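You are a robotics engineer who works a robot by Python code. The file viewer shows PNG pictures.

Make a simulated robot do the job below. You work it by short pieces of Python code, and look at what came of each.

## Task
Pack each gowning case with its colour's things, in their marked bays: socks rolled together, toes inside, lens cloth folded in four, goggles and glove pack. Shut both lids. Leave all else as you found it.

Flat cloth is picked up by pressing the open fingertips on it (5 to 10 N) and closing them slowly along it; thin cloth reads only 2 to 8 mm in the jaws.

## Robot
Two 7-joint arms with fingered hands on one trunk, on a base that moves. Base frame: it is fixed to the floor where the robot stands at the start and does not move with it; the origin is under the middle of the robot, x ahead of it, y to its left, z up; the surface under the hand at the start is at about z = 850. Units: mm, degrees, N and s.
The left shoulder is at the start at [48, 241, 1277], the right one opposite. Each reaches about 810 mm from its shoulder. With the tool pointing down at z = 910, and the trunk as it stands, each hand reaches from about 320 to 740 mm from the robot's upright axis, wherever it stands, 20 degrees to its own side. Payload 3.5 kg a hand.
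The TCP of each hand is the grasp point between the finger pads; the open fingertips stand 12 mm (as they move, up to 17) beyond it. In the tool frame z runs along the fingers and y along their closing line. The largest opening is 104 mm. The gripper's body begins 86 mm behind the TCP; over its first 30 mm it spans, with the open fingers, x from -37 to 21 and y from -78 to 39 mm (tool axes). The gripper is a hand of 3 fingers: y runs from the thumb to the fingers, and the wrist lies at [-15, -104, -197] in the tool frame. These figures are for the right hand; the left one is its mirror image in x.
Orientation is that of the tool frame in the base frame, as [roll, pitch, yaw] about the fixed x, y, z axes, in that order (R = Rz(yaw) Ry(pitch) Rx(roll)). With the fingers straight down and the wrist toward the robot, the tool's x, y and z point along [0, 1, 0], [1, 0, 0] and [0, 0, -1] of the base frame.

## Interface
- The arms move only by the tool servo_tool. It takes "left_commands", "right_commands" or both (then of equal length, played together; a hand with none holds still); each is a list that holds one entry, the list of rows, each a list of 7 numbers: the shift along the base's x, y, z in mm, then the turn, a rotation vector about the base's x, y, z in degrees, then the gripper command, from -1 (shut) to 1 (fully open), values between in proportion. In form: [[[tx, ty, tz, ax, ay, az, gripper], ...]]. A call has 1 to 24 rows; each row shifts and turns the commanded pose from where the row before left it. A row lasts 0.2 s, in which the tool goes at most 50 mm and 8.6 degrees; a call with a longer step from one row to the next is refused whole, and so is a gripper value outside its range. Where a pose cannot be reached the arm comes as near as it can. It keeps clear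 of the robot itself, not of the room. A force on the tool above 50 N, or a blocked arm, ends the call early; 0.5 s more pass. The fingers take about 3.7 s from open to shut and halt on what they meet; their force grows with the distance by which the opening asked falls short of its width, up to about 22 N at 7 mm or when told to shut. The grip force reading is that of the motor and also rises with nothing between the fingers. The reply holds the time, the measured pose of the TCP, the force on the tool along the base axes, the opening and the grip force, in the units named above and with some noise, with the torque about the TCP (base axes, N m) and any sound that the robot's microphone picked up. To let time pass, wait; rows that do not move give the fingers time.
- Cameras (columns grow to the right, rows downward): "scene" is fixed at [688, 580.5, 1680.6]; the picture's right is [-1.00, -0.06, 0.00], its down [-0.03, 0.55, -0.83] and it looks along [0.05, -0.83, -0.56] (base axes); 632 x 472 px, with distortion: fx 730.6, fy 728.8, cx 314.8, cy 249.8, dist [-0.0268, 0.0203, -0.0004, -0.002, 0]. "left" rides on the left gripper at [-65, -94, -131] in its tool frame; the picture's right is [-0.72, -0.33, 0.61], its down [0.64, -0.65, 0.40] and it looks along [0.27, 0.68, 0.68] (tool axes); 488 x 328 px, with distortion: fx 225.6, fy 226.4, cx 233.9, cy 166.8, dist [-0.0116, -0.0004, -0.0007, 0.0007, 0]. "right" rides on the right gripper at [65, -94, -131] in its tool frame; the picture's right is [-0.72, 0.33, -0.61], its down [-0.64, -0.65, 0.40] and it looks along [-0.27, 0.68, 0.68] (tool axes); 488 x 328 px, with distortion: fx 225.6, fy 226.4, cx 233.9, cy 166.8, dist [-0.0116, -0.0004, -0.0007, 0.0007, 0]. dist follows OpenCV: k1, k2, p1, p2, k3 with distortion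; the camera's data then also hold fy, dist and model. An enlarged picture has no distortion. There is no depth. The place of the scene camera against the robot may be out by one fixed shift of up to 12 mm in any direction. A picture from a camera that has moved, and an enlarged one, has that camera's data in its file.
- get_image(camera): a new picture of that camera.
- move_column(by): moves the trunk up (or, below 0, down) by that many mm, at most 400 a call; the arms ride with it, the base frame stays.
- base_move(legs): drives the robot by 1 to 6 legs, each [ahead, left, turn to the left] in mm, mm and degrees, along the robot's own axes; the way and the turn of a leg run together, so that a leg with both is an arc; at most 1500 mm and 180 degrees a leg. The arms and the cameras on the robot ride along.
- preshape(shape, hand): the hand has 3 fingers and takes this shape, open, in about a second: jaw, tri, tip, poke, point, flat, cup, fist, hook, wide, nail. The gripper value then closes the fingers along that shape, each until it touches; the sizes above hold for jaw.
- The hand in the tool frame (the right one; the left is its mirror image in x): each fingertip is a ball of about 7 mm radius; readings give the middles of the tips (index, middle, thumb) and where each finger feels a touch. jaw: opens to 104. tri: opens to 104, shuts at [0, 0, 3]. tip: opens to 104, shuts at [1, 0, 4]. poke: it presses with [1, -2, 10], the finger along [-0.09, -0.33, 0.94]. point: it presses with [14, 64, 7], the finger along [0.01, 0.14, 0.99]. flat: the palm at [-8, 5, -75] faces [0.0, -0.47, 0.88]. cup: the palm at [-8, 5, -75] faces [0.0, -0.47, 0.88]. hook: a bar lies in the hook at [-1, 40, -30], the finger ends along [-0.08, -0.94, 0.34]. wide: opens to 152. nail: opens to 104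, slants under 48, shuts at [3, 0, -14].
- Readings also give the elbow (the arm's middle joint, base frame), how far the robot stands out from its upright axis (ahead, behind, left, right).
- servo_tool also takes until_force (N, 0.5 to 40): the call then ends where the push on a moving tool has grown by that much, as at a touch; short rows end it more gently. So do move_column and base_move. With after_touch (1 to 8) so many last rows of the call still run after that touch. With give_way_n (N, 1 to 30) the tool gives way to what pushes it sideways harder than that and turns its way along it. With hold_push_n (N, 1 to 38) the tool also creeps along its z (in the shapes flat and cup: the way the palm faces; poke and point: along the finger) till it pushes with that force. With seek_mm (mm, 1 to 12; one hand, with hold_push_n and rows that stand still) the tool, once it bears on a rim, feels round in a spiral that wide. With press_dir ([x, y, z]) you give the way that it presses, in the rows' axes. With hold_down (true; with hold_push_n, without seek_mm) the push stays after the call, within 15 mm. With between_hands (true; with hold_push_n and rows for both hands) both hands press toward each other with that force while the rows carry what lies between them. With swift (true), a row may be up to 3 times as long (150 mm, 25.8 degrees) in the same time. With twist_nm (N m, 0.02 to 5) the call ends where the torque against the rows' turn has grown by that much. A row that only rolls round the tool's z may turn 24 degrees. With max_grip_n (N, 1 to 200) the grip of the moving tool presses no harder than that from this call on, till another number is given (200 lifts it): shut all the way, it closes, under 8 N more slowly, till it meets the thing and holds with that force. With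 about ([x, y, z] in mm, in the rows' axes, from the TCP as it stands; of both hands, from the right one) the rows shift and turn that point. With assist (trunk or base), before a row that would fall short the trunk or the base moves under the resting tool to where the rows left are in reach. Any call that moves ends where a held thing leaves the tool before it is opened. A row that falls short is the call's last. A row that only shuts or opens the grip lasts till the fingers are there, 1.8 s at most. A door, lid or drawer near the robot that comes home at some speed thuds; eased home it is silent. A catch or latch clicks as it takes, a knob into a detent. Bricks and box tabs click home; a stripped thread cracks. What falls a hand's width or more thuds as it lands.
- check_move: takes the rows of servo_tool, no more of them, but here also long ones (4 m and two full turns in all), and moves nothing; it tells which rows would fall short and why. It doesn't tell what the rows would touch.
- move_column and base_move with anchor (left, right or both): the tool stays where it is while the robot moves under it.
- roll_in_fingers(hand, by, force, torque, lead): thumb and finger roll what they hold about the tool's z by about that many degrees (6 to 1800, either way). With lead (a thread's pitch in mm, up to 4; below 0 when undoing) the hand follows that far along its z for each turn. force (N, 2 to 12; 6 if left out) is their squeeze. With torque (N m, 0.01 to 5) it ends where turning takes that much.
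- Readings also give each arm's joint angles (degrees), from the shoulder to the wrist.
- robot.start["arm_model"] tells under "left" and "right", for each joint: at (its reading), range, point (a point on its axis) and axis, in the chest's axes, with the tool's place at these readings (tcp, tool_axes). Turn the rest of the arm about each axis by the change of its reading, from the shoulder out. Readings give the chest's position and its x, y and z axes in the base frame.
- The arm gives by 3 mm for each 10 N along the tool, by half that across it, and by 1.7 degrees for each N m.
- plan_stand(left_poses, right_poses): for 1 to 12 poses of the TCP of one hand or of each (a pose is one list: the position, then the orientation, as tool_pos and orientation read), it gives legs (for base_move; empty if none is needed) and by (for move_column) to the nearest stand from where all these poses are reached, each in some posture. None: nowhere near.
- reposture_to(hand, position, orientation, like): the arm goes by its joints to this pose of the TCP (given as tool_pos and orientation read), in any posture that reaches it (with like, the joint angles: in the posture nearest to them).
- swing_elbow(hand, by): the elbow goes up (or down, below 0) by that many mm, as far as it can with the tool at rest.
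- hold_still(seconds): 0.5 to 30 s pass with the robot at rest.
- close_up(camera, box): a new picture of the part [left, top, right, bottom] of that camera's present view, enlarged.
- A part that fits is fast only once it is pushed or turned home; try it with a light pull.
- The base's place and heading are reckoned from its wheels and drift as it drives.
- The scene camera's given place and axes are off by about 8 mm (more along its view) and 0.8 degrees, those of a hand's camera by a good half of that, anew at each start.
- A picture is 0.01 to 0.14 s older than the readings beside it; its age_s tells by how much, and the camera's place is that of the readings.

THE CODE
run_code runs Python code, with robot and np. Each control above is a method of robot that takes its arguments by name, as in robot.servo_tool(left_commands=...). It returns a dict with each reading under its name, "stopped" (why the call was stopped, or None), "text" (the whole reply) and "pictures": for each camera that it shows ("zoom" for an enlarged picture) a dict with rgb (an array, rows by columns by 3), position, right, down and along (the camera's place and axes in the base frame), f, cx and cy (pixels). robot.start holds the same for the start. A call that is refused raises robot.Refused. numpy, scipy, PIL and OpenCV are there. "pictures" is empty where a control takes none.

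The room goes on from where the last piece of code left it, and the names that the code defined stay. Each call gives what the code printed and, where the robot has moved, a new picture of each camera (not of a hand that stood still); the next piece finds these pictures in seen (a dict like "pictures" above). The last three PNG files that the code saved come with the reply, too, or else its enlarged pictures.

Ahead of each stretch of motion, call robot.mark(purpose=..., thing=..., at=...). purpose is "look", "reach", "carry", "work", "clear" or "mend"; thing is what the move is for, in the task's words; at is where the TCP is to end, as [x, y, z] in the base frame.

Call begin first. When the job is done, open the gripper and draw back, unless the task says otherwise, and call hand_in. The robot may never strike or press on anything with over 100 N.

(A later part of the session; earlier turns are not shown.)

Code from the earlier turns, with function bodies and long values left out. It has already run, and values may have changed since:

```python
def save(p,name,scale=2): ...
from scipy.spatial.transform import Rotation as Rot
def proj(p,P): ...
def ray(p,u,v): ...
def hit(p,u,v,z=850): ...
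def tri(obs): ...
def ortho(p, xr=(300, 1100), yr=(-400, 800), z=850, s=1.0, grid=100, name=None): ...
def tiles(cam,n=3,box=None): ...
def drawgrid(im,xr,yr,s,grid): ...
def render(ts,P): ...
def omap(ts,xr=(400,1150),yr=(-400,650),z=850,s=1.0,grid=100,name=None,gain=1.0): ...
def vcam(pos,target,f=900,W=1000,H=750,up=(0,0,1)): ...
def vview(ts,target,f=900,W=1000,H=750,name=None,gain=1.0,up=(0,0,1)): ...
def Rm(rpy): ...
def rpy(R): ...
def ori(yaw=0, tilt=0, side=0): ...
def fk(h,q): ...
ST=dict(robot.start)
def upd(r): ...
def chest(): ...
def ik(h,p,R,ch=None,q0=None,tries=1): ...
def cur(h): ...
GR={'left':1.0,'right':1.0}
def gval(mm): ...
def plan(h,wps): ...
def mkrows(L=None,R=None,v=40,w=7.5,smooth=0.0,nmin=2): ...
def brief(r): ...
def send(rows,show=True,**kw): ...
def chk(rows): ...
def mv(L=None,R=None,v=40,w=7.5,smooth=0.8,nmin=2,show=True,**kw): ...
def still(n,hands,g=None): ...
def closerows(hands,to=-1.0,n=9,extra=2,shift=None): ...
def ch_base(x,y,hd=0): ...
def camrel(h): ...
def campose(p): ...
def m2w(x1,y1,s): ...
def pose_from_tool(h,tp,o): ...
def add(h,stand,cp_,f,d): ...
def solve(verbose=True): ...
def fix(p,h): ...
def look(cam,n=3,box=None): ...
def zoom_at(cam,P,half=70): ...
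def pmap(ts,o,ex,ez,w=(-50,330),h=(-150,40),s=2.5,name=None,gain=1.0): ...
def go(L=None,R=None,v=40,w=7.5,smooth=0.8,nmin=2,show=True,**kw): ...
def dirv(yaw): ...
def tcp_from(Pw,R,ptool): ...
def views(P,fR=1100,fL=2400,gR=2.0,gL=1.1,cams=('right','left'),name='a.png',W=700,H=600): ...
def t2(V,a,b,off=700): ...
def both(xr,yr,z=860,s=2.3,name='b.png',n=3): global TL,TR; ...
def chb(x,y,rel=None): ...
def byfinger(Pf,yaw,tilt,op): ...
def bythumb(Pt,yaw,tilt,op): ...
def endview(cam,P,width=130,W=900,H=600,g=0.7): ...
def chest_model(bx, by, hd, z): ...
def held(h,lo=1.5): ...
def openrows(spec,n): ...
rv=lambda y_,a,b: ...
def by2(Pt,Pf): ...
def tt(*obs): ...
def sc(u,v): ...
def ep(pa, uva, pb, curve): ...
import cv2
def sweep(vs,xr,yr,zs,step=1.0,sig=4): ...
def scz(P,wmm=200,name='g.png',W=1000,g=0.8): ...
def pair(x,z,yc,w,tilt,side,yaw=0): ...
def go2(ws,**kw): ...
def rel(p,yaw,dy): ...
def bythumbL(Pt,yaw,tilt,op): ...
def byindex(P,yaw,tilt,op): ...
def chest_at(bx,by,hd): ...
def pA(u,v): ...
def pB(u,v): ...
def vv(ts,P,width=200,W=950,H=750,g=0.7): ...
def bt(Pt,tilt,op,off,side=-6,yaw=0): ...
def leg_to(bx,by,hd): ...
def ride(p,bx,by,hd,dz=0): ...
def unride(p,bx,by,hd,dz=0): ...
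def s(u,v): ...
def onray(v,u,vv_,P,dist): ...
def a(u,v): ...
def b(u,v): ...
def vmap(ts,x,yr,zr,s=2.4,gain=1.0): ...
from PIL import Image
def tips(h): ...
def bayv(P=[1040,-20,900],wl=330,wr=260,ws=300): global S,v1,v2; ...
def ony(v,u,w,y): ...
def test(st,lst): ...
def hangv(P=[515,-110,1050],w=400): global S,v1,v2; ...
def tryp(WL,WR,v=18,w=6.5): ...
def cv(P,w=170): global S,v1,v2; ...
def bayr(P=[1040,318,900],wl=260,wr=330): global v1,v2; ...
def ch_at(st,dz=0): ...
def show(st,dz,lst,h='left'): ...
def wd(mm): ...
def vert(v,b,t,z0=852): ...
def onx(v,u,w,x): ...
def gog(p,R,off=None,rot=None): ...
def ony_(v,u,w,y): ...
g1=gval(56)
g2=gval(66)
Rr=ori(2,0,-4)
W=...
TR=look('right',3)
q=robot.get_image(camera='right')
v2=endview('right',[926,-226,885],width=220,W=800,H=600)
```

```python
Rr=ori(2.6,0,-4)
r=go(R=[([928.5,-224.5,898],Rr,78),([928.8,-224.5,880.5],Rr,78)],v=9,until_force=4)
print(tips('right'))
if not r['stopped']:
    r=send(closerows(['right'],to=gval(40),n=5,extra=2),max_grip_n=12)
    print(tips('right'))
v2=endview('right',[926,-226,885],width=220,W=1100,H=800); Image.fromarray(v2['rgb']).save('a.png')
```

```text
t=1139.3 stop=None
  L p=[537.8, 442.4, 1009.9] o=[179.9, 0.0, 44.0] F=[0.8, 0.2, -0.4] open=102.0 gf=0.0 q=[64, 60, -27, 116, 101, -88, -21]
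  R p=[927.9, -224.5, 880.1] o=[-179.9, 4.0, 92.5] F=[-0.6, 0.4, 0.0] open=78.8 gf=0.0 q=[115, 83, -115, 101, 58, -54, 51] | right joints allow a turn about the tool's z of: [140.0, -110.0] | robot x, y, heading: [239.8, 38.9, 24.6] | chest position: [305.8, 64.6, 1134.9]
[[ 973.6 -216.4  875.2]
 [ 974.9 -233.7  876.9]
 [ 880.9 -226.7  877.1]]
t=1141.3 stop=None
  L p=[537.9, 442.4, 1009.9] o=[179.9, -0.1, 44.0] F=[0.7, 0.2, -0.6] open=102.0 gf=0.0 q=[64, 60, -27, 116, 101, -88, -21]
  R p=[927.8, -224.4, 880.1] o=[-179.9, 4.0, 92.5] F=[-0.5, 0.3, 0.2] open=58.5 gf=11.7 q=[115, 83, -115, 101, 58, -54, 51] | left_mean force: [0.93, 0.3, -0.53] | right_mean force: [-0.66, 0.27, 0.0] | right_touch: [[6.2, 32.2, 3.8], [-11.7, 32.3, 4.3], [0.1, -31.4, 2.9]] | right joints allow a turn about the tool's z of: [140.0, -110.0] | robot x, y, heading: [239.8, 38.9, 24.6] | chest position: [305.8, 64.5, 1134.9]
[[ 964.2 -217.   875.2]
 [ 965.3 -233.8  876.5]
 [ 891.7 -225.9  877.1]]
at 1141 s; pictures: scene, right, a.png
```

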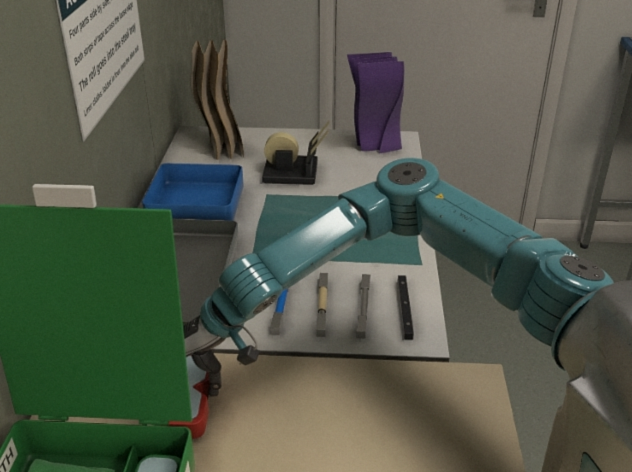

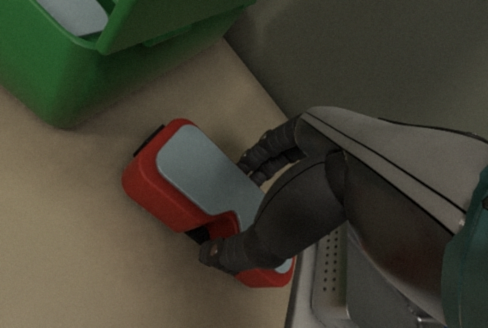

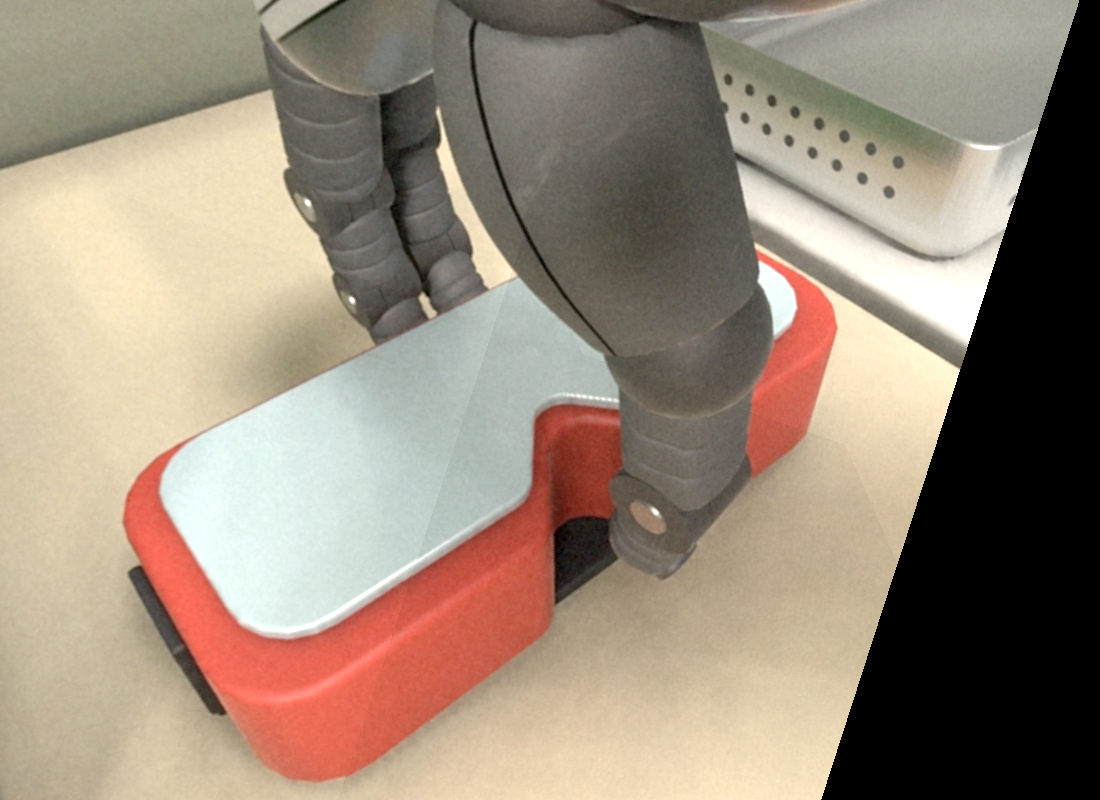

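```python
p,R=cur('right')
Gw=np.array([928.3,-225.5,867]); Gr=Rot.from_euler('z',2.6,degrees=True)
g_off=R.inv().apply(Gw-p); g_rot=R.inv()*Gr
vs=scz([1015,-150,1245],200,'s.png')
sp=robot.start['pictures']
pl=robot.get_image(camera='left')['pictures']['left']
Image.fromarray(np.hstack([cv2.resize(sp['left']['rgb'],None,fx=1.6,fy=1.6),cv2.resize(pl['rgb'],None,fx=1.6,fy=1.6)])).save('a.png')
def lidpose(h,ang,r=285,x=905,pitch=30,off=0,hinge=None):
    # ang: lid angle from shut; right hand on the green lid, left hand on the red lid
    s=1 if h=='right' else -1
    H=np.array(hinge if hinge is not None else ([0,-110,928] if h=='right' else [0,546,928]),float)
    Q=Rot.from_euler('x',s*ang,degrees=True)
    return (H+Q.apply([x,s*r,off]), Q*ori(0,90-pitch))
for st in [(240,320,25),(240,330,18)]:
    show(st,0,[('above',[940,445,975],ori(0,-10,6)),('place',[945,445,906],ori(1,-11,9))]+[('lid %d'%a,*lidpose('right',a)) for a in (97,70,45,20,3)],'right')
    show(st,0,[('lid %d'%a,*lidpose('left',a)) for a in (97,70,45,20,3)],'left')
```

```text
stand (240, 320, 25) 0
    above 0.0 [ 113.   23. -101.   62.   80.  -73.   69.] [ 721.  173. 1184.]
    place 0.0 [ 105.   24. -102.   63.   77.  -64.   71.] [ 726.  167. 1147.]
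    lid 97 0.0 [153. 123. -99. 107.  54. -43. 110.] [ 464. -143. 1019.]
    lid 70 0.0 [ 156.  119. -113.  128.   25.  -53.  115.] [ 484. -141. 1023.]
    lid 45 0.0 [ 138.  105. -123.  138.   -5.  -64.  128.] [ 518. -149. 1086.]
    lid 20 0.0 [ 104.   84. -118.  135.  -27.  -83.  129.] [ 601. -110. 1121.]
    lid 3 0.0 [  92.   73. -121.  126.  -36.  -90.  123.] [ 641.  -74. 1099.]
stand (240, 320, 25) 0
    lid 97 0.0 [ 66. -20. -12.  86.  -7. -54. 100.] [491. 577. 991.]
    lid 70 0.1 [ 69. -20. -36.  82. -21. -56. 104.] [ 497.  569. 1004.]
    lid 45 0.1 [ 79. -20. -66.  71. -26. -61. 114.] [ 511.  566. 1039.]
    lid 20 28.9 [ 83. -20. -90.  66. -26. -59. 116.] [ 513.  564. 1046.]
    lid 3 46.0 [ 71. -20. -90.  61. -41. -51. 104.] [493. 554. 995.]
stand (240, 330, 18) 0
    above 0.0 [110.  10. -99.  49.  81. -72.  62.] [ 693.  194. 1175.]
    place 0.0 [ 103.   11. -100.   49.   79.  -64.   63.] [ 698.  187. 1138.]
    lid 97 0.0 [ 154.  113. -111.  105.   49.  -37.  121.] [ 443. -164. 1050.]
    lid 70 0.0 [ 149.  106. -118.  124.   18.  -49.  132.] [ 465. -167. 1078.]
    lid 45 0.0 [ 120.   90. -110.  133.   -7.  -66.  139.] [ 520. -153. 1130.]
    lid 20 0.0 [  99.   74. -111.  130.  -25.  -81.  129.] [ 593. -109. 1117.]
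    lid 3 0.0 [  90.   64. -117.  121.  -35.  -87.  121.] [ 624.  -76. 1090.]
stand (240, 330, 18) 0
    lid 97 0.0 [ 62. -20.  -5.  95.  -9. -59.  93.] [512. 557. 975.]
    lid 70 0.0 [ 63. -19. -29.  91. -25. -59.  95.] [513. 550. 979.]
    lid 45 0.1 [ 70. -17. -55.  80. -33. -62. 103.] [525. 555. 999.]
    lid 20 1.7 [ 83. -20. -90.  63. -26. -68. 115.] [ 541.  539. 1046.]
    lid 3 19.5 [ 72. -20. -90.  58. -40. -59. 104.] [521. 532. 998.]
at 1141 s; pictures: s.png, a.png
```

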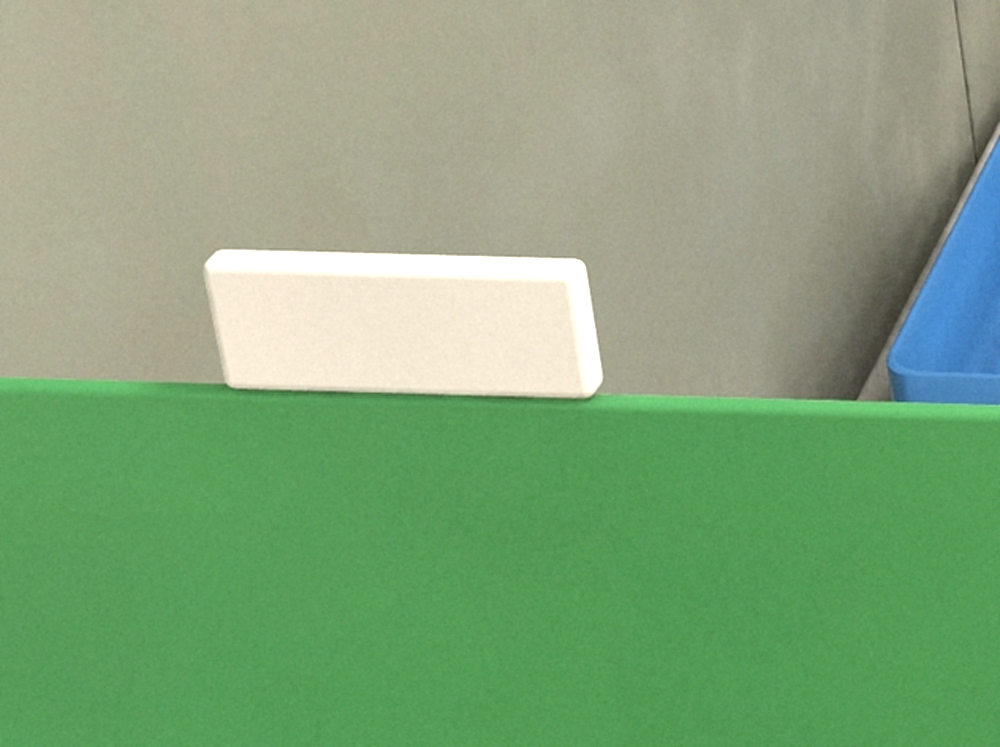

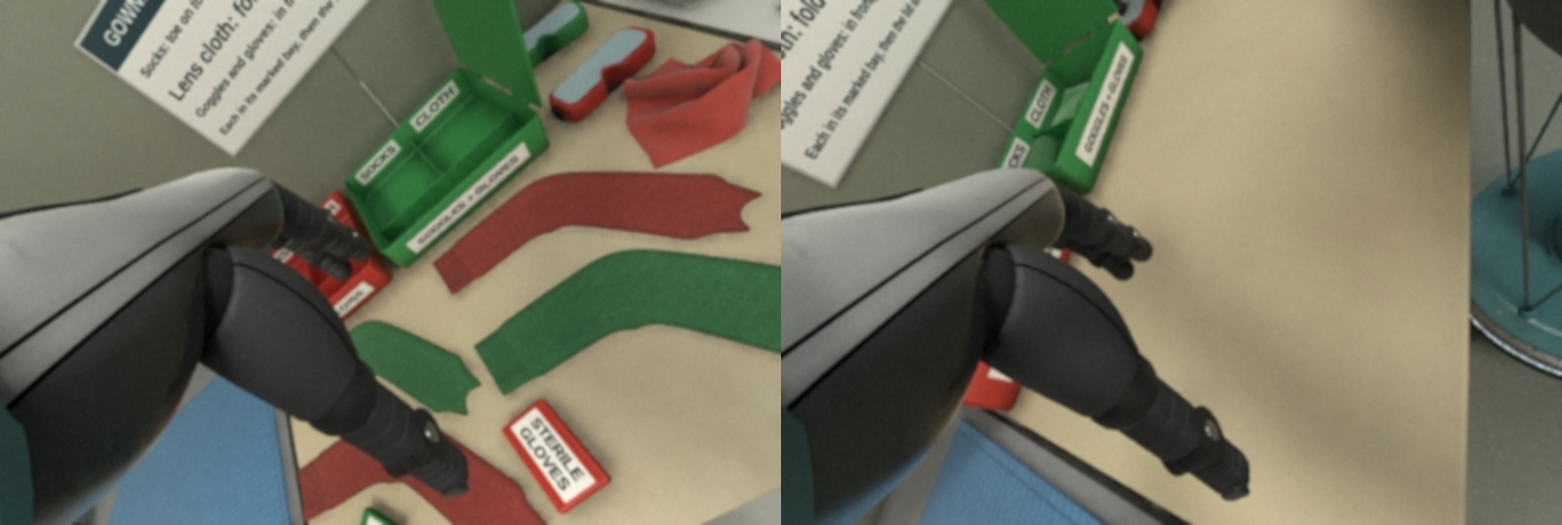

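```python
def lidpose(case,ang,r=285,x=905,pitch=30,off=0,hinge=None,yaw=0):
    s=1 if case=='green' else -1
    H=np.array(hinge if hinge is not None else ([0,-110,928] if case=='green' else [0,546,928]),float)
    Q=Rot.from_euler('x',s*ang,degrees=True)
    return (H+Q.apply([x,s*r,off]), Q*ori(yaw,90-pitch))
for st in [(240,310,24.6),(240,320,20)]:
    show(st,0,[('above',[940,445,975],ori(0,-10,6)),('place',[945,445,906],ori(1,-11,9))]+[('red %d'%a,*lidpose('red',a)) for a in (97,70,45,20,3)]+[('green %d'%a,*lidpose('green',a)) for a in (97,45,3)],'right')
WR=[([922,-226,915],ori(2.6,0,-4),None),([850,-222,970],ori(2,-2,-2),None),([792,-190,990],ori(1,-4,0),None)]
WL=[([532,440,1030],ori(-46,0),None),([515,435,1090],ori(-46,0),None),([500,430,1130],ori(-46,0),None)]
tryp(WL,WR,v=26)
print(leg_to(240,315,23))
```

```text
stand (240, 310, 24.6) 0
    above 0.0 [ 112.   20. -101.   59.   80.  -73.   69.] [ 718.  175. 1182.]
    place 0.0 [ 105.   22. -102.   59.   78.  -64.   70.] [ 723.  168. 1145.]
    red 97 0.0 [ 130.  -14. -122.   55.   44.  -74.    4.] [ 617.  320. 1258.]
    red 70 0.0 [ 135.   15. -117.   98.   29.  -88.   39.] [ 676.  182. 1289.]
    red 45 0.0 [ 125.   38. -114.  121.    9.  -98.   61.] [ 708.   71. 1222.]
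    red 20 0.0 [ 104.   53. -114.  127.  -16.  -99.   87.] [ 701.    3. 1131.]
    red 3 0.0 [  91.   53. -116.  121.  -28. -101.  112.] [ 695.   -0. 1083.]
    green 97 0.0 [ 154.  122. -101.  109.   51.  -44.  113.] [ 465. -153. 1018.]
    green 45 0.0 [ 132.  101. -119.  138.   -6.  -67.  132.] [ 528. -158. 1101.]
    green 3 0.0 [  92.   71. -120.  126.  -35.  -92.  122.] [ 647.  -77. 1096.]
stand (240, 320, 20) 0
    above 0.0 [111.  12. -99.  51.  81. -72.  64.] [ 700.  188. 1177.]
    place 0.0 [ 104.   14. -100.   51.   79.  -64.   65.] [ 705.  181. 1139.]
    red 97 0.0 [ 129.  -20. -121.   49.   45.  -70.    2.] [ 600.  324. 1247.]
    red 70 0.0 [ 135.   10. -116.   94.   29.  -85.   39.] [ 660.  182. 1287.]
    red 45 0.0 [ 124.   33. -113.  117.    9.  -95.   62.] [ 692.   71. 1224.]
    red 20 0.0 [ 104.   48. -113.  124.  -15.  -97.   88.] [ 687.    3. 1130.]
    red 3 0.0 [  91.   48. -115.  117.  -27.  -98.  111.] [ 680.   -3. 1079.]
    green 97 0.0 [ 155.  116. -108.  107.   49.  -40.  119.] [ 450. -165. 1038.]
    green 45 0.0 [ 122.   92. -112.  135.   -7.  -67.  137.] [ 527. -158. 1126.]
    green 3 0.0 [  91.   65. -117.  122.  -34.  -89.  121.] [ 633.  -78. 1091.]
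9 every row is in reach
[111.60547456476371, 252.54786107171066, -1.6000000000000014]
at 1141 s; pictures: scene
```

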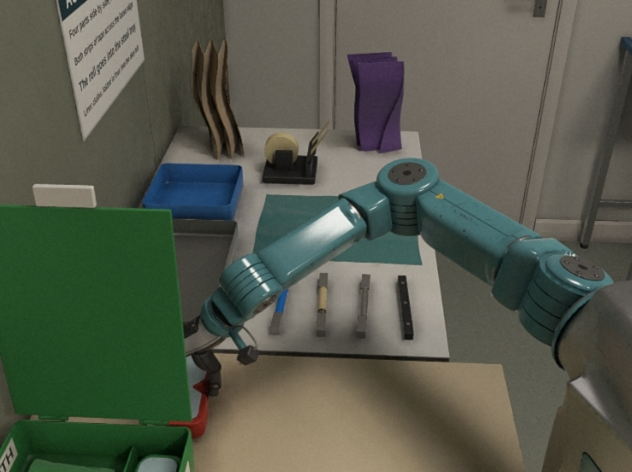

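```python
robot.mark(purpose='carry',thing='red goggles',at=[945,445,906])
r=go(L=WL,R=WR,v=26)
held('right',50)
if not r['stopped']:
    r=upd(robot.base_move(legs=[leg_to(235,320,25)])); brief(r)
v2=endview('right',[950,330,900],width=460,W=1100,H=800); Image.fromarray(v2['rgb']).save('a.png')
v1=endview('left',[980,400,1000],width=700,W=1000,H=900); Image.fromarray(v1['rgb']).save('b.png')
```

```text
t=1143.6 stop=None
  L p=[499.9, 430.0, 1129.7] o=[179.9, -0.1, 44.0] F=[1.4, 0.0, -0.4] open=102.0 gf=0.0 q=[85, 58, -26, 113, 113, -102, -8]
  R p=[792.0, -190.1, 990.4] o=[-176.1, 0.2, 91.2] F=[0.1, 0.1, -1.1] open=58.5 gf=11.9 q=[124, 97, -97, 131, 70, -85, 56] | right_touch: [[5.2, 32.0, 4.3], [-11.1, 32.0, 4.1], [0.5, -31.4, 2.6]] | left joints allow a turn about the tool's z of: [140.0, -200.0] | right joints allow a turn about the tool's z of: [120.0, -210.0] | robot x, y, heading: [239.8, 38.9, 24.6] | chest position: [305.6, 64.4, 1135.3]
t=1145.8 stop=None
  L p=[488.2, 717.7, 1129.8] o=[179.9, 0.0, 44.5] F=[0.9, 0.0, -0.2] open=102.0 gf=0.0 q=[85, 58, -26, 113, 113, -102, -8]
  R p=[785.9, 100.0, 989.9] o=[-176.0, 0.2, 91.7] F=[-0.5, 0.2, -1.0] open=58.6 gf=12.0 q=[124, 97, -97, 131, 70, -85, 56] | right_touch: [[6.7, 32.1, 4.0], [-10.8, 32.0, 4.4], [-0.9, -32.1, 2.5]] | robot x, y, heading: [234.6, 320.4, 24.9] | chest position: [297.2, 350.6, 1135.3]
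at 1146 s; pictures: scene, right, left, a.png, b.png
```

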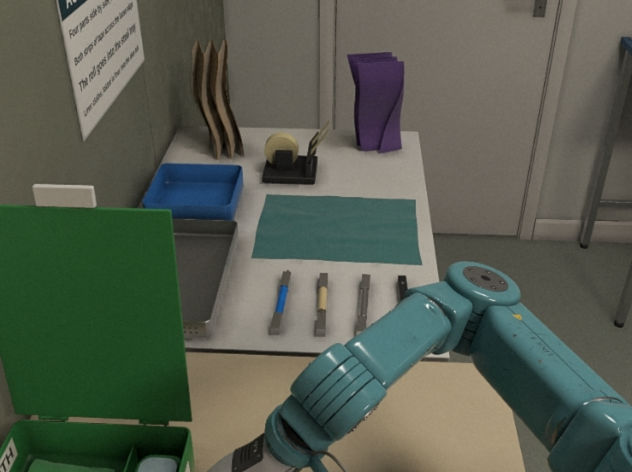

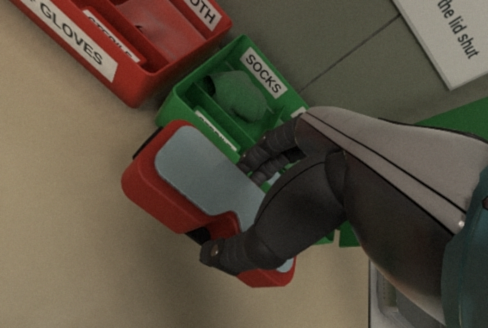

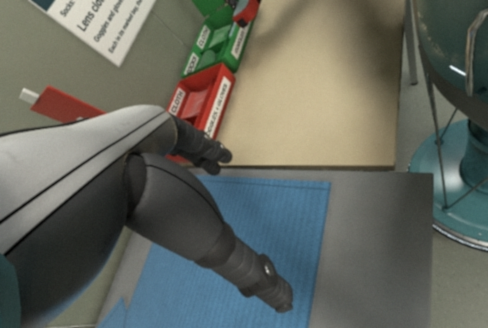

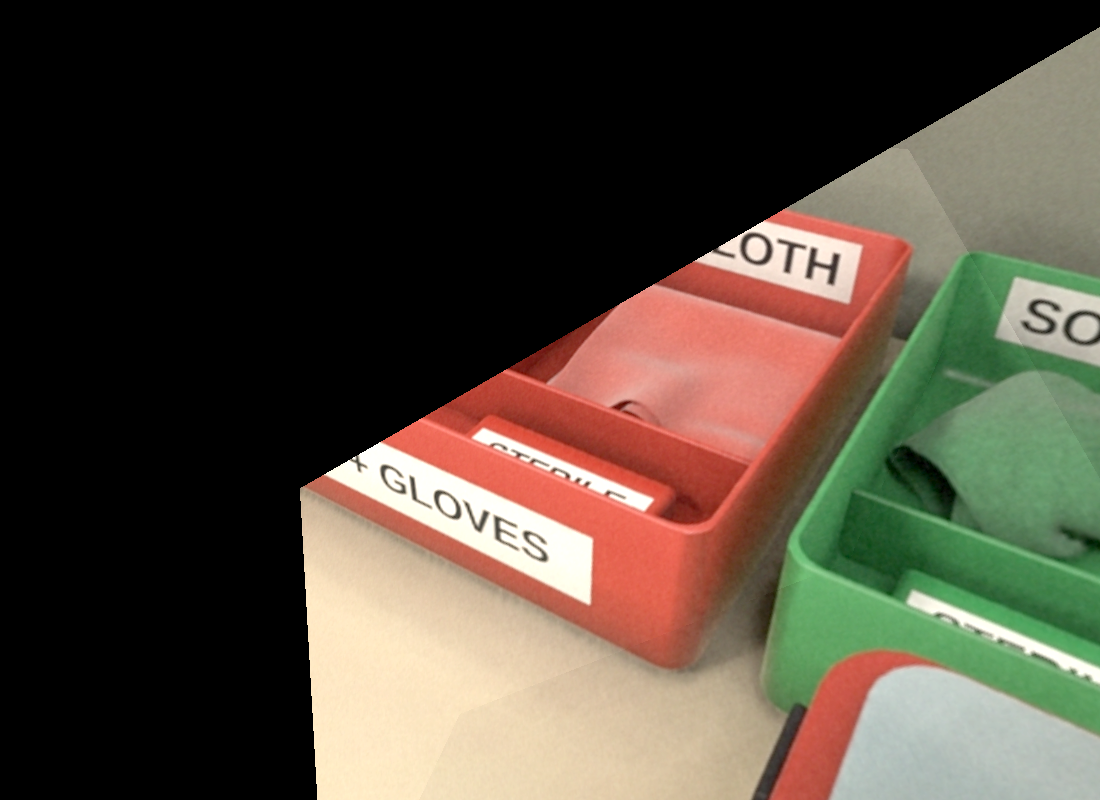

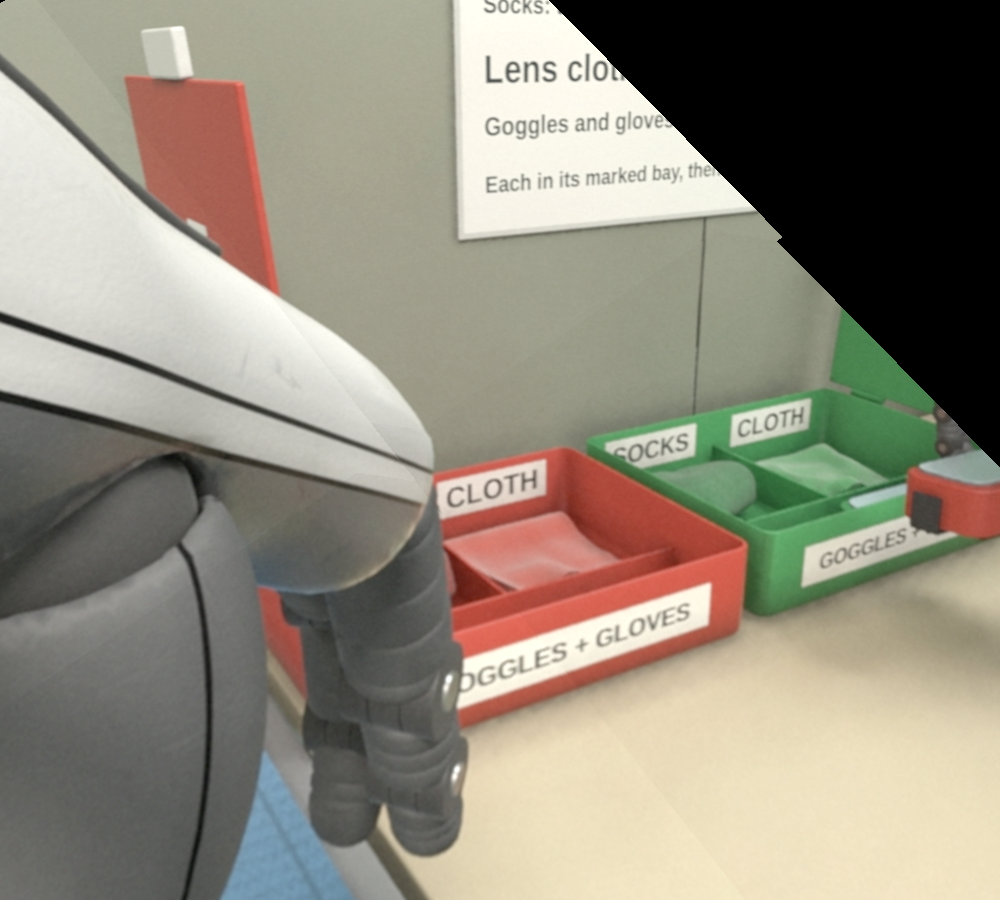

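```python
for nm,uv,z in [('rimF',(425,420),925),('rimF',(680,527),925),('rimR',(722,508),925),('rimR',(905,255),925),('div',(510,371),890),('div',(748,462),890),('packL',(488,417),871),('packR',(673,490),871),('label',(485,428),871),('label',(654,498),871),
   ('g rimL',(795,535),925),('g rimL',(962,262),925),('g rimF',(815,568),925)]:
    print(nm,hit(v2,*uv,z).round(1))
print('corner',tt((v1,745,543),(v2,703,530)),tt((v1,562,448),(v2,910,243)))
print('red lid top front',onx(v1,243,83,890),'back',onx(v1,126,76,1130),'tab',onx(v1,178,28,975))
v2a,v1a=v2,v1
W=[([830,260,992],ori(0.5,-7,3),None),([890,400,990],ori(0.5,-10,6),None),([936,440,978],ori(0.5,-11,8),None)]
tryp(None,W,v=28); print(gog(*W[-1][:2]))
```

```text
rimF [887.1 342.3 925. ]
rimF [889.4 240.8 925. ]
rimR [904.6 233.5 925. ]
rimR [1111.   235.1  925. ]
div [969.4 364.9 890. ]
div [970.6 248.6 890. ]
packL [955.6 368.  871. ]
packR [958.6 274.2 871. ]
label [948.3 364.3 871. ]
label [949.9 278.5 871. ]
g rimL [906.1 209.5 925. ]
g rimL [1118.8  210.9  925. ]
g rimF [896.3 199.5 925. ]
corner ([899.5, 236.8, 920.8], array([2.4, 2.4])) ([1144.5, 240.1, 917.7], array([1.8, 1.8]))
red lid top front [ 890.   588.8 1246. ] back [1130.   594.1 1246.2] tab [ 975.   595.5 1271.6]
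15 every row is in reach
{(-1, -1, -1): array([899.3, 376.3, 940.1]), (-1, -1, 1): array([905.6, 369.3, 972.8]), (-1, 1, -1): array([903.4, 513.3, 968.7]), (-1, 1, 1): array([ 909.7,  506.3, 1001.4]), (1, -1, -1): array([958.2, 376.9, 928.8]), (1, -1, 1): array([964.5, 369.9, 961.5]), (1, 1, -1): array([962.3, 513.9, 957.4]), (1, 1, 1): array([968.6, 506.9, 990.1])}
at 1146 s; pictures: scene
```

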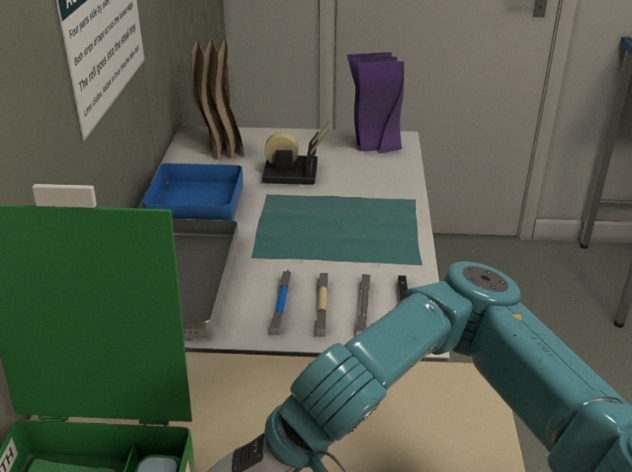

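```python
r=go(R=W,v=28)
print(tips('right'))
v1=endview('left',[936,440,930],width=300,W=600,H=750)
v2=endview('right',[936,450,920],width=300,W=1000,H=750)
Image.fromarray(np.hstack([v2['rgb'],v1['rgb']])).save('a.png')
```

```text
t=1149.4 stop=None
  L p=[488.2, 717.6, 1130.2] o=[179.9, -0.1, 44.4] F=[1.4, 0.2, -0.6] open=102.0 gf=0.0 q=[85, 58, -26, 113, 113, -102, -8]
  R p=[935.7, 440.4, 977.2] o=[-168.9, -7.9, 88.9] F=[-0.9, -0.1, -1.3] open=58.5 gf=11.9 q=[109, 25, -95, 63, 77, -74, 67] | right_touch: [[5.6, 32.1, 4.0], [-11.1, 32.2, 3.5], [-0.6, -32.5, 3.1]] | right joints allow a turn about the tool's z of: [40.0, -80.0] | robot x, y, heading: [234.6, 320.8, 24.9] | chest position: [297.1, 350.5, 1135.4]
[[971.  447.3 966.8]
 [971.1 430.6 964.5]
 [899.2 440.7 981.1]]
at 1149 s; pictures: scene, right, a.png
```

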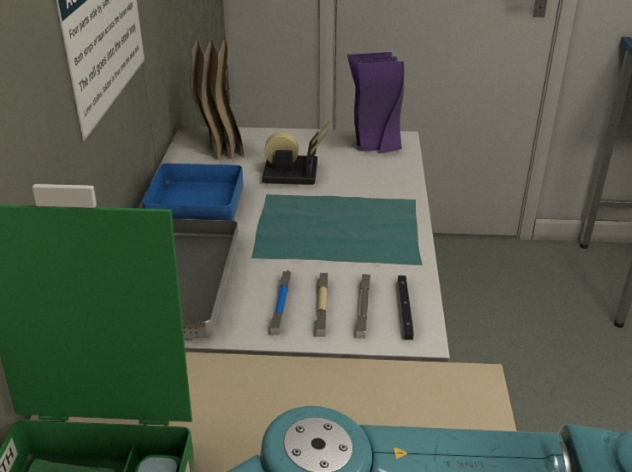

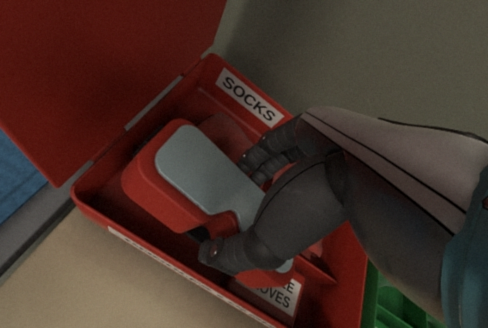

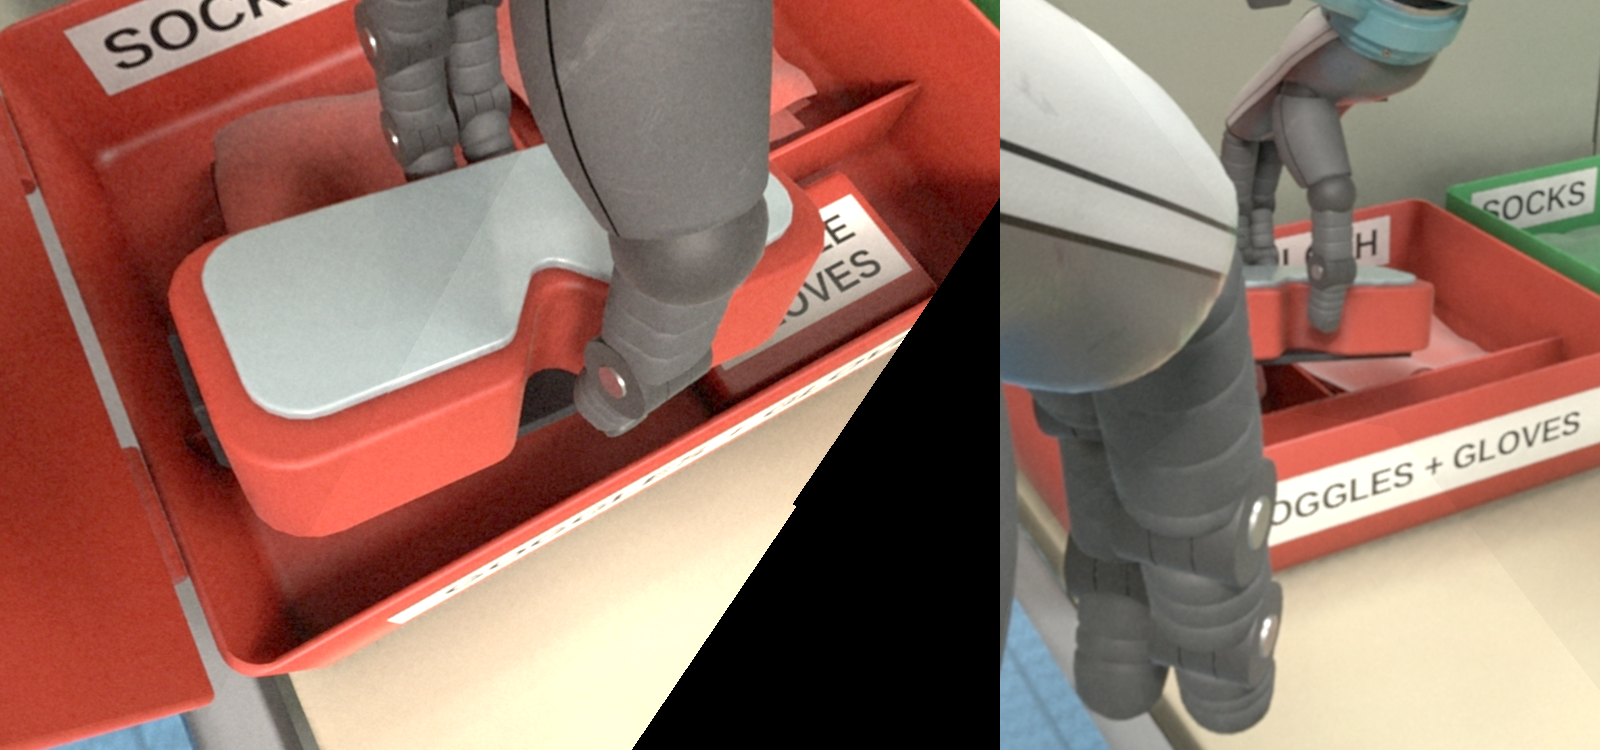

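```python
for nm,uv,z in [('rimF',(285,659),925),('rimF',(600,484),925),('rimF',(900,317),925),('rimL',(222,640),925),('rimL',(140,440),925),('rimL',(5,90),925),('div',(780,148),890),('div',(918,86),890),('packcorner',(718,372),871),('packcorner bottom',(720,405),854),('packR',(845,176),871),('packR',(933,288),871),('label',(854,194),871),('label',(912,273),871),('rimR',(995,35),925)]:
    print(nm,hit(v2,*uv,z).round(1))
print('lid corner',onx(v2,213,700,886))
for P,Rq in [([941,446,906],ori(1,-11,9))]:
    print(gog(P,Rq)); print((P+Rq.apply(np.array(ST['right_fingertips']))).round(1))
```

```text
rimF [891.6 536.1 925. ]
rimF [892.9 441.4 925. ]
rimF [894.3 335.6 925. ]
rimL [903.6 548.8 925. ]
rimL [964.9 550.3 925. ]
rimL [1104.4  551.3  925. ]
div [977.3 305.9 890. ]
div [975.9 240.  890. ]
packcorner [914.9 369.7 871. ]
packcorner bottom [906.2 369.1 854. ]
packR [962.2 276.1 871. ]
packR [905.  277.1 871. ]
label [953.5 278.1 871. ]
label [913.9 280.2 871. ]
rimR [965.2 237.8 925. ]
lid corner [886.  539.9 971.7]
{(-1, -1, -1): array([904.6, 382.8, 867. ]), (-1, -1, 1): array([911. , 375.2, 899.6]), (-1, 1, -1): array([908. , 519.3, 898. ]), (-1, 1, 1): array([914.4, 511.7, 930.5]), (1, -1, -1): array([963.5, 383.9, 855.7]), (1, -1, 1): array([969.9, 376.4, 888.3]), (1, 1, -1): array([966.9, 520.4, 886.7]), (1, 1, 1): array([973.3, 512.9, 919.2])}
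[[976.3 453.3 895.7]
 [976.5 436.6 893.1]
 [904.5 446.  909.9]]
at 1149 s; pictures: none, as the robot has not moved
```

```python
Rp=ori(0.8,-11,10)
r=go(R=[([941.5,450,958],ori(0.7,-11,9),None),([944,452,933],Rp,None)],v=15,show=False)
print(r['stopped'],r['right_force'],r['right_tool_pos'])
r=go(R=[([945.3,452,919],Rp,None),([945.5,452,903],Rp,None)],v=4,until_force=3.5)
print(tips('right')); p,R=cur('right'); print(gog(p,R))
v1=endview('left',[936,440,900],width=300,W=600,H=750)
v2=endview('right',[940,452,890],width=280,W=1000,H=750)
Image.fromarray(np.hstack([v2['rgb'],v1['rgb']])).save('a.png')
```

```text
None [-1.3, 0.1, -0.8] [944.1, 452.0, 933.5]
t=1152.6 stop=stopped in row 7 (right hand): the force on the tool changed by as much as was asked; the commanded pose now lies on the row's line, as far along as the tool got
  L p=[487.9, 717.8, 1130.1] o=[179.9, -0.1, 44.5] F=[1.2, -0.1, -0.6] open=102.0 gf=0.0 q=[85, 58, -26, 113, 113, -102, -8]
  R p=[944.8, 452.4, 917.5] o=[-168.6, -10.0, 88.8] F=[-3.1, -0.1, -0.8] open=58.9 gf=12.4 q=[103, 23, -96, 59, 75, -66, 68] | right_touch: [[6.2, 31.6, 4.2], [-10.8, 31.5, 3.8], [1.0, -32.0, 3.1]] | right joints allow a turn about the tool's z of: [40.0, -70.0] | robot x, y, heading: [234.6, 320.8, 24.9] | chest position: [296.8, 350.6, 1135.6] | stopped in row 7 (right hand): the force on the tool changed by as much as was asked; the commanded pose now lies on the row's line, as far along as the tool got
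[[978.6 460.  907.2]
 [979.7 442.6 904.9]
 [907.3 453.8 922.3]]
{(-1, -1, -1): array([907.8, 390.3, 877.4]), (-1, -1, 1): array([914.3, 382. , 909.8]), (-1, 1, -1): array([912.3, 526.1, 911.2]), (-1, 1, 1): array([918.8, 517.8, 943.5]), (1, -1, -1): array([966.6, 391.2, 865.9]), (1, -1, 1): array([973.1, 382.9, 898.2]), (1, 1, -1): array([971.2, 527. , 899.6]), (1, 1, 1): array([977.6, 518.7, 931.9])}
at 1153 s; pictures: scene, right, a.png
```

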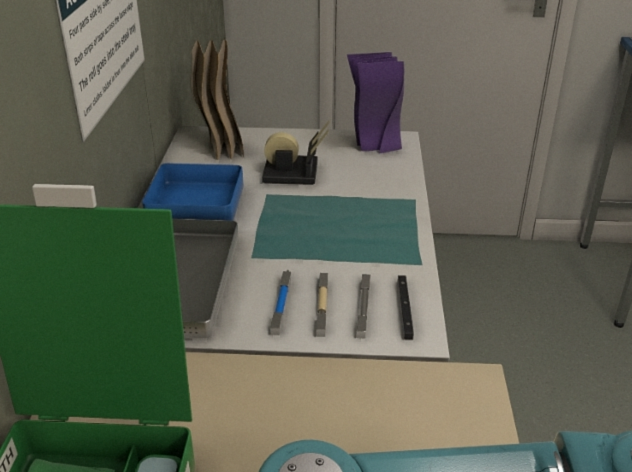

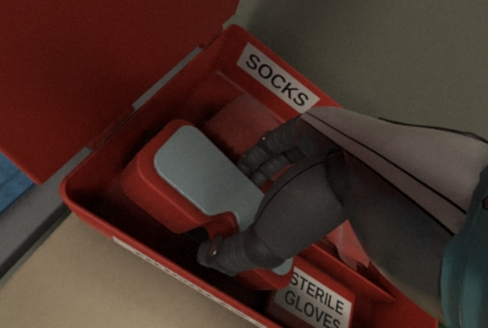

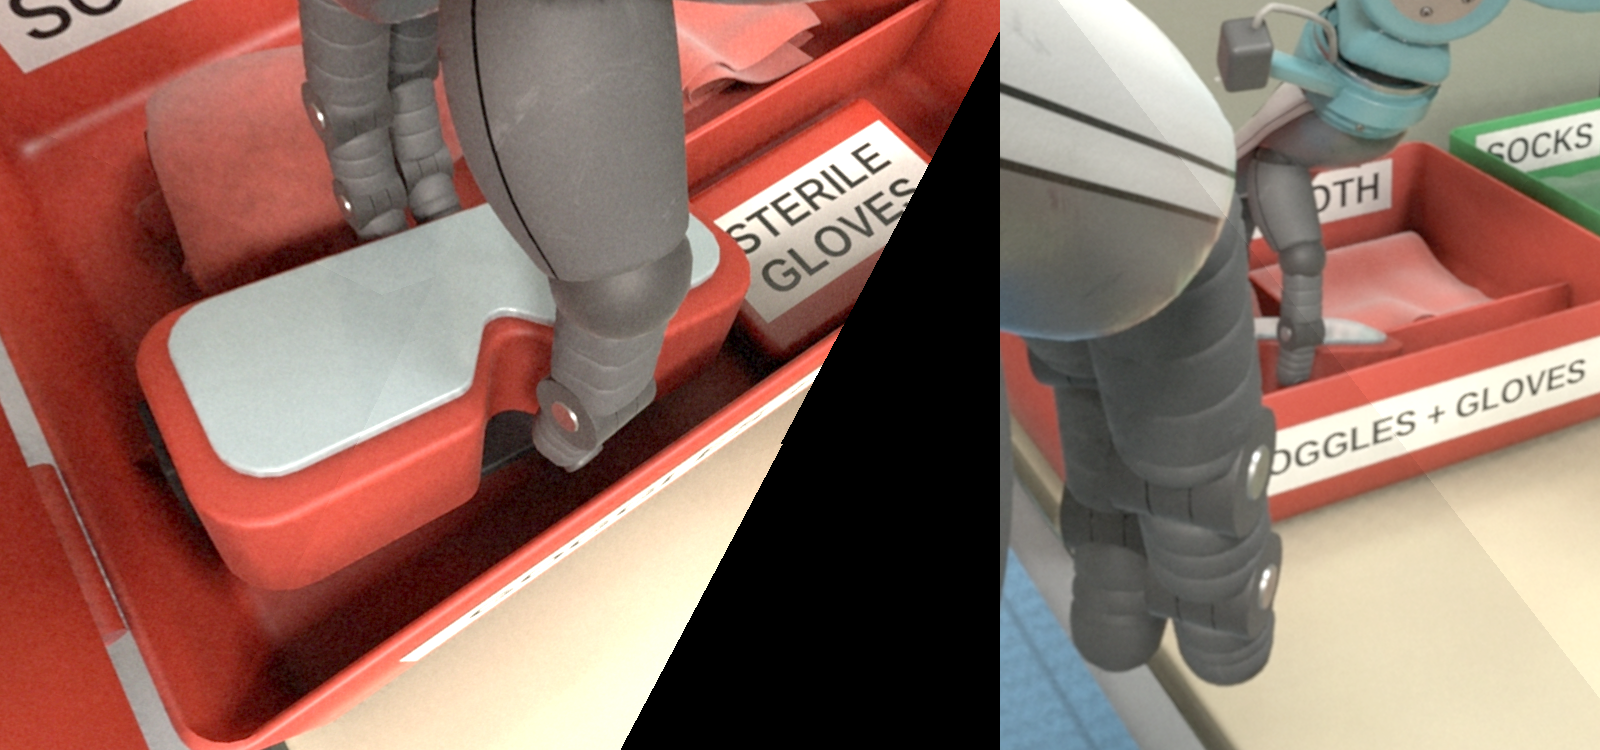

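```python
r=go(R=[([942.8,452.5,914],Rp,None),([941.6,452.5,903],Rp,None)],v=3,until_force=3.5)
print(tips('right')); p,R=cur('right'); print(gog(p,R))
v1=endview('left',[936,440,900],width=300,W=600,H=750)
v2=endview('right',[940,452,890],width=280,W=1000,H=750)
Image.fromarray(np.hstack([v2['rgb'],v1['rgb']])).save('a.png')
```

```text
t=1154.6 stop=stopped in row 7 (right hand): the force on the tool changed by as much as was asked; the commanded pose now lies on the row's line, as far along as the tool got
  L p=[487.8, 717.8, 1130.1] o=[179.9, -0.1, 44.5] F=[1.6, 0.1, -0.5] open=102.0 gf=0.0 q=[85, 58, -26, 113, 113, -102, -8]
  R p=[942.3, 451.7, 907.7] o=[-169.4, -9.8, 88.8] F=[-1.8, 0.0, 1.6] open=57.9 gf=12.0 q=[102, 24, -97, 61, 73, -65, 70] | right_touch: [[7.0, 31.1, 4.5], [-10.7, 32.8, 6.1], [-0.6, -33.0, 3.4]] | right joints allow a turn about the tool's z of: [40.0, -70.0] | robot x, y, heading: [234.6, 320.8, 24.9] | chest position: [296.7, 350.6, 1135.6] | stopped in row 7 (right hand): the force on the tool changed by as much as was asked; the commanded pose now lies on the row's line, as far along as the tool got
[[976.3 459.2 897.8]
 [978.1 441.5 895.3]
 [904.7 451.3 912.1]]
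{(-1, -1, -1): array([905.7, 389.5, 867.4]), (-1, -1, 1): array([911.7, 381.4, 899.8]), (-1, 1, -1): array([910.1, 525.4, 900.6]), (-1, 1, 1): array([916.1, 517.3, 933.1]), (1, -1, -1): array([964.7, 390.2, 856.6]), (1, -1, 1): array([970.7, 382.1, 889.1]), (1, 1, -1): array([969.1, 526.1, 889.9]), (1, 1, 1): array([975.1, 518. , 922.3])}
at 1155 s; pictures: scene, right, a.png
```

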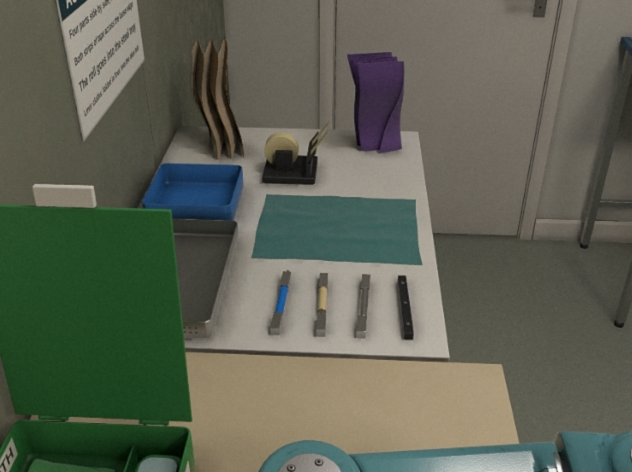

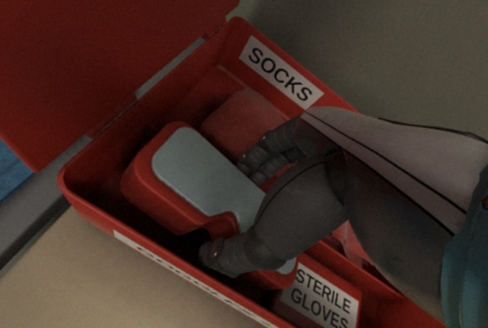

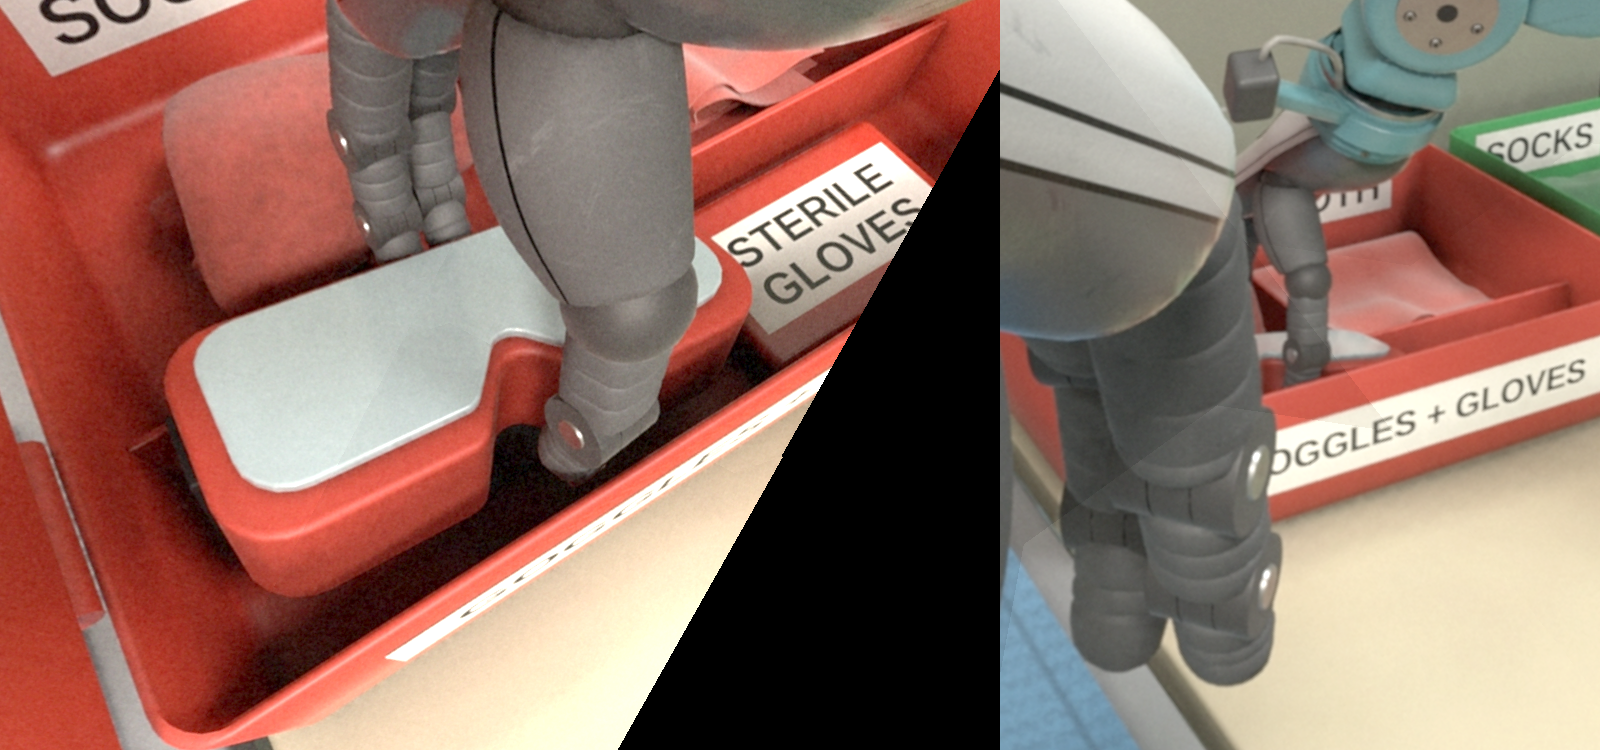

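```python
robot.mark(purpose='clear',thing='red goggles',at=[945,452,975])
g1=gval(56); g2=gval(66)
r=send({'right':[[0,0,0,0,0,0,g1],[1.2,0,0.3,0,0,0,gval(61)],[1.3,0,0.3,0,0,0,g2],[0,0,0,0,0,0,g2],[0,0,0,0,0,0,g2]]})
print(tips('right'))
v1=endview('left',[936,440,900],width=300,W=600,H=750)
v2=endview('right',[940,452,885],width=280,W=1000,H=750)
Image.fromarray(np.hstack([v2['rgb'],v1['rgb']])).save('a.png')
```

```text
t=1155.8 stop=None
  L p=[488.2, 717.8, 1130.1] o=[179.9, -0.1, 44.5] F=[1.5, -0.1, -0.8] open=101.8 gf=0.0 q=[85, 58, -26, 113, 113, -102, -8]
  R p=[944.8, 451.7, 907.6] o=[-169.3, -9.9, 89.0] F=[-0.3, 0.4, 0.3] open=66.1 gf=0.0 q=[102, 24, -96, 60, 73, -65, 69] | left_mean force: [1.2, -0.23, -0.47] | right_mean force: [-0.39, 0.42, 0.28] | right joints allow a turn about the tool's z of: [40.0, -70.0] | robot x, y, heading: [234.6, 320.8, 24.9] | chest position: [297.1, 350.6, 1135.6]
[[982.8 458.5 897.3]
 [983.  441.5 894.2]
 [902.9 451.9 911.9]]
at 1156 s; pictures: scene, right, a.png
```

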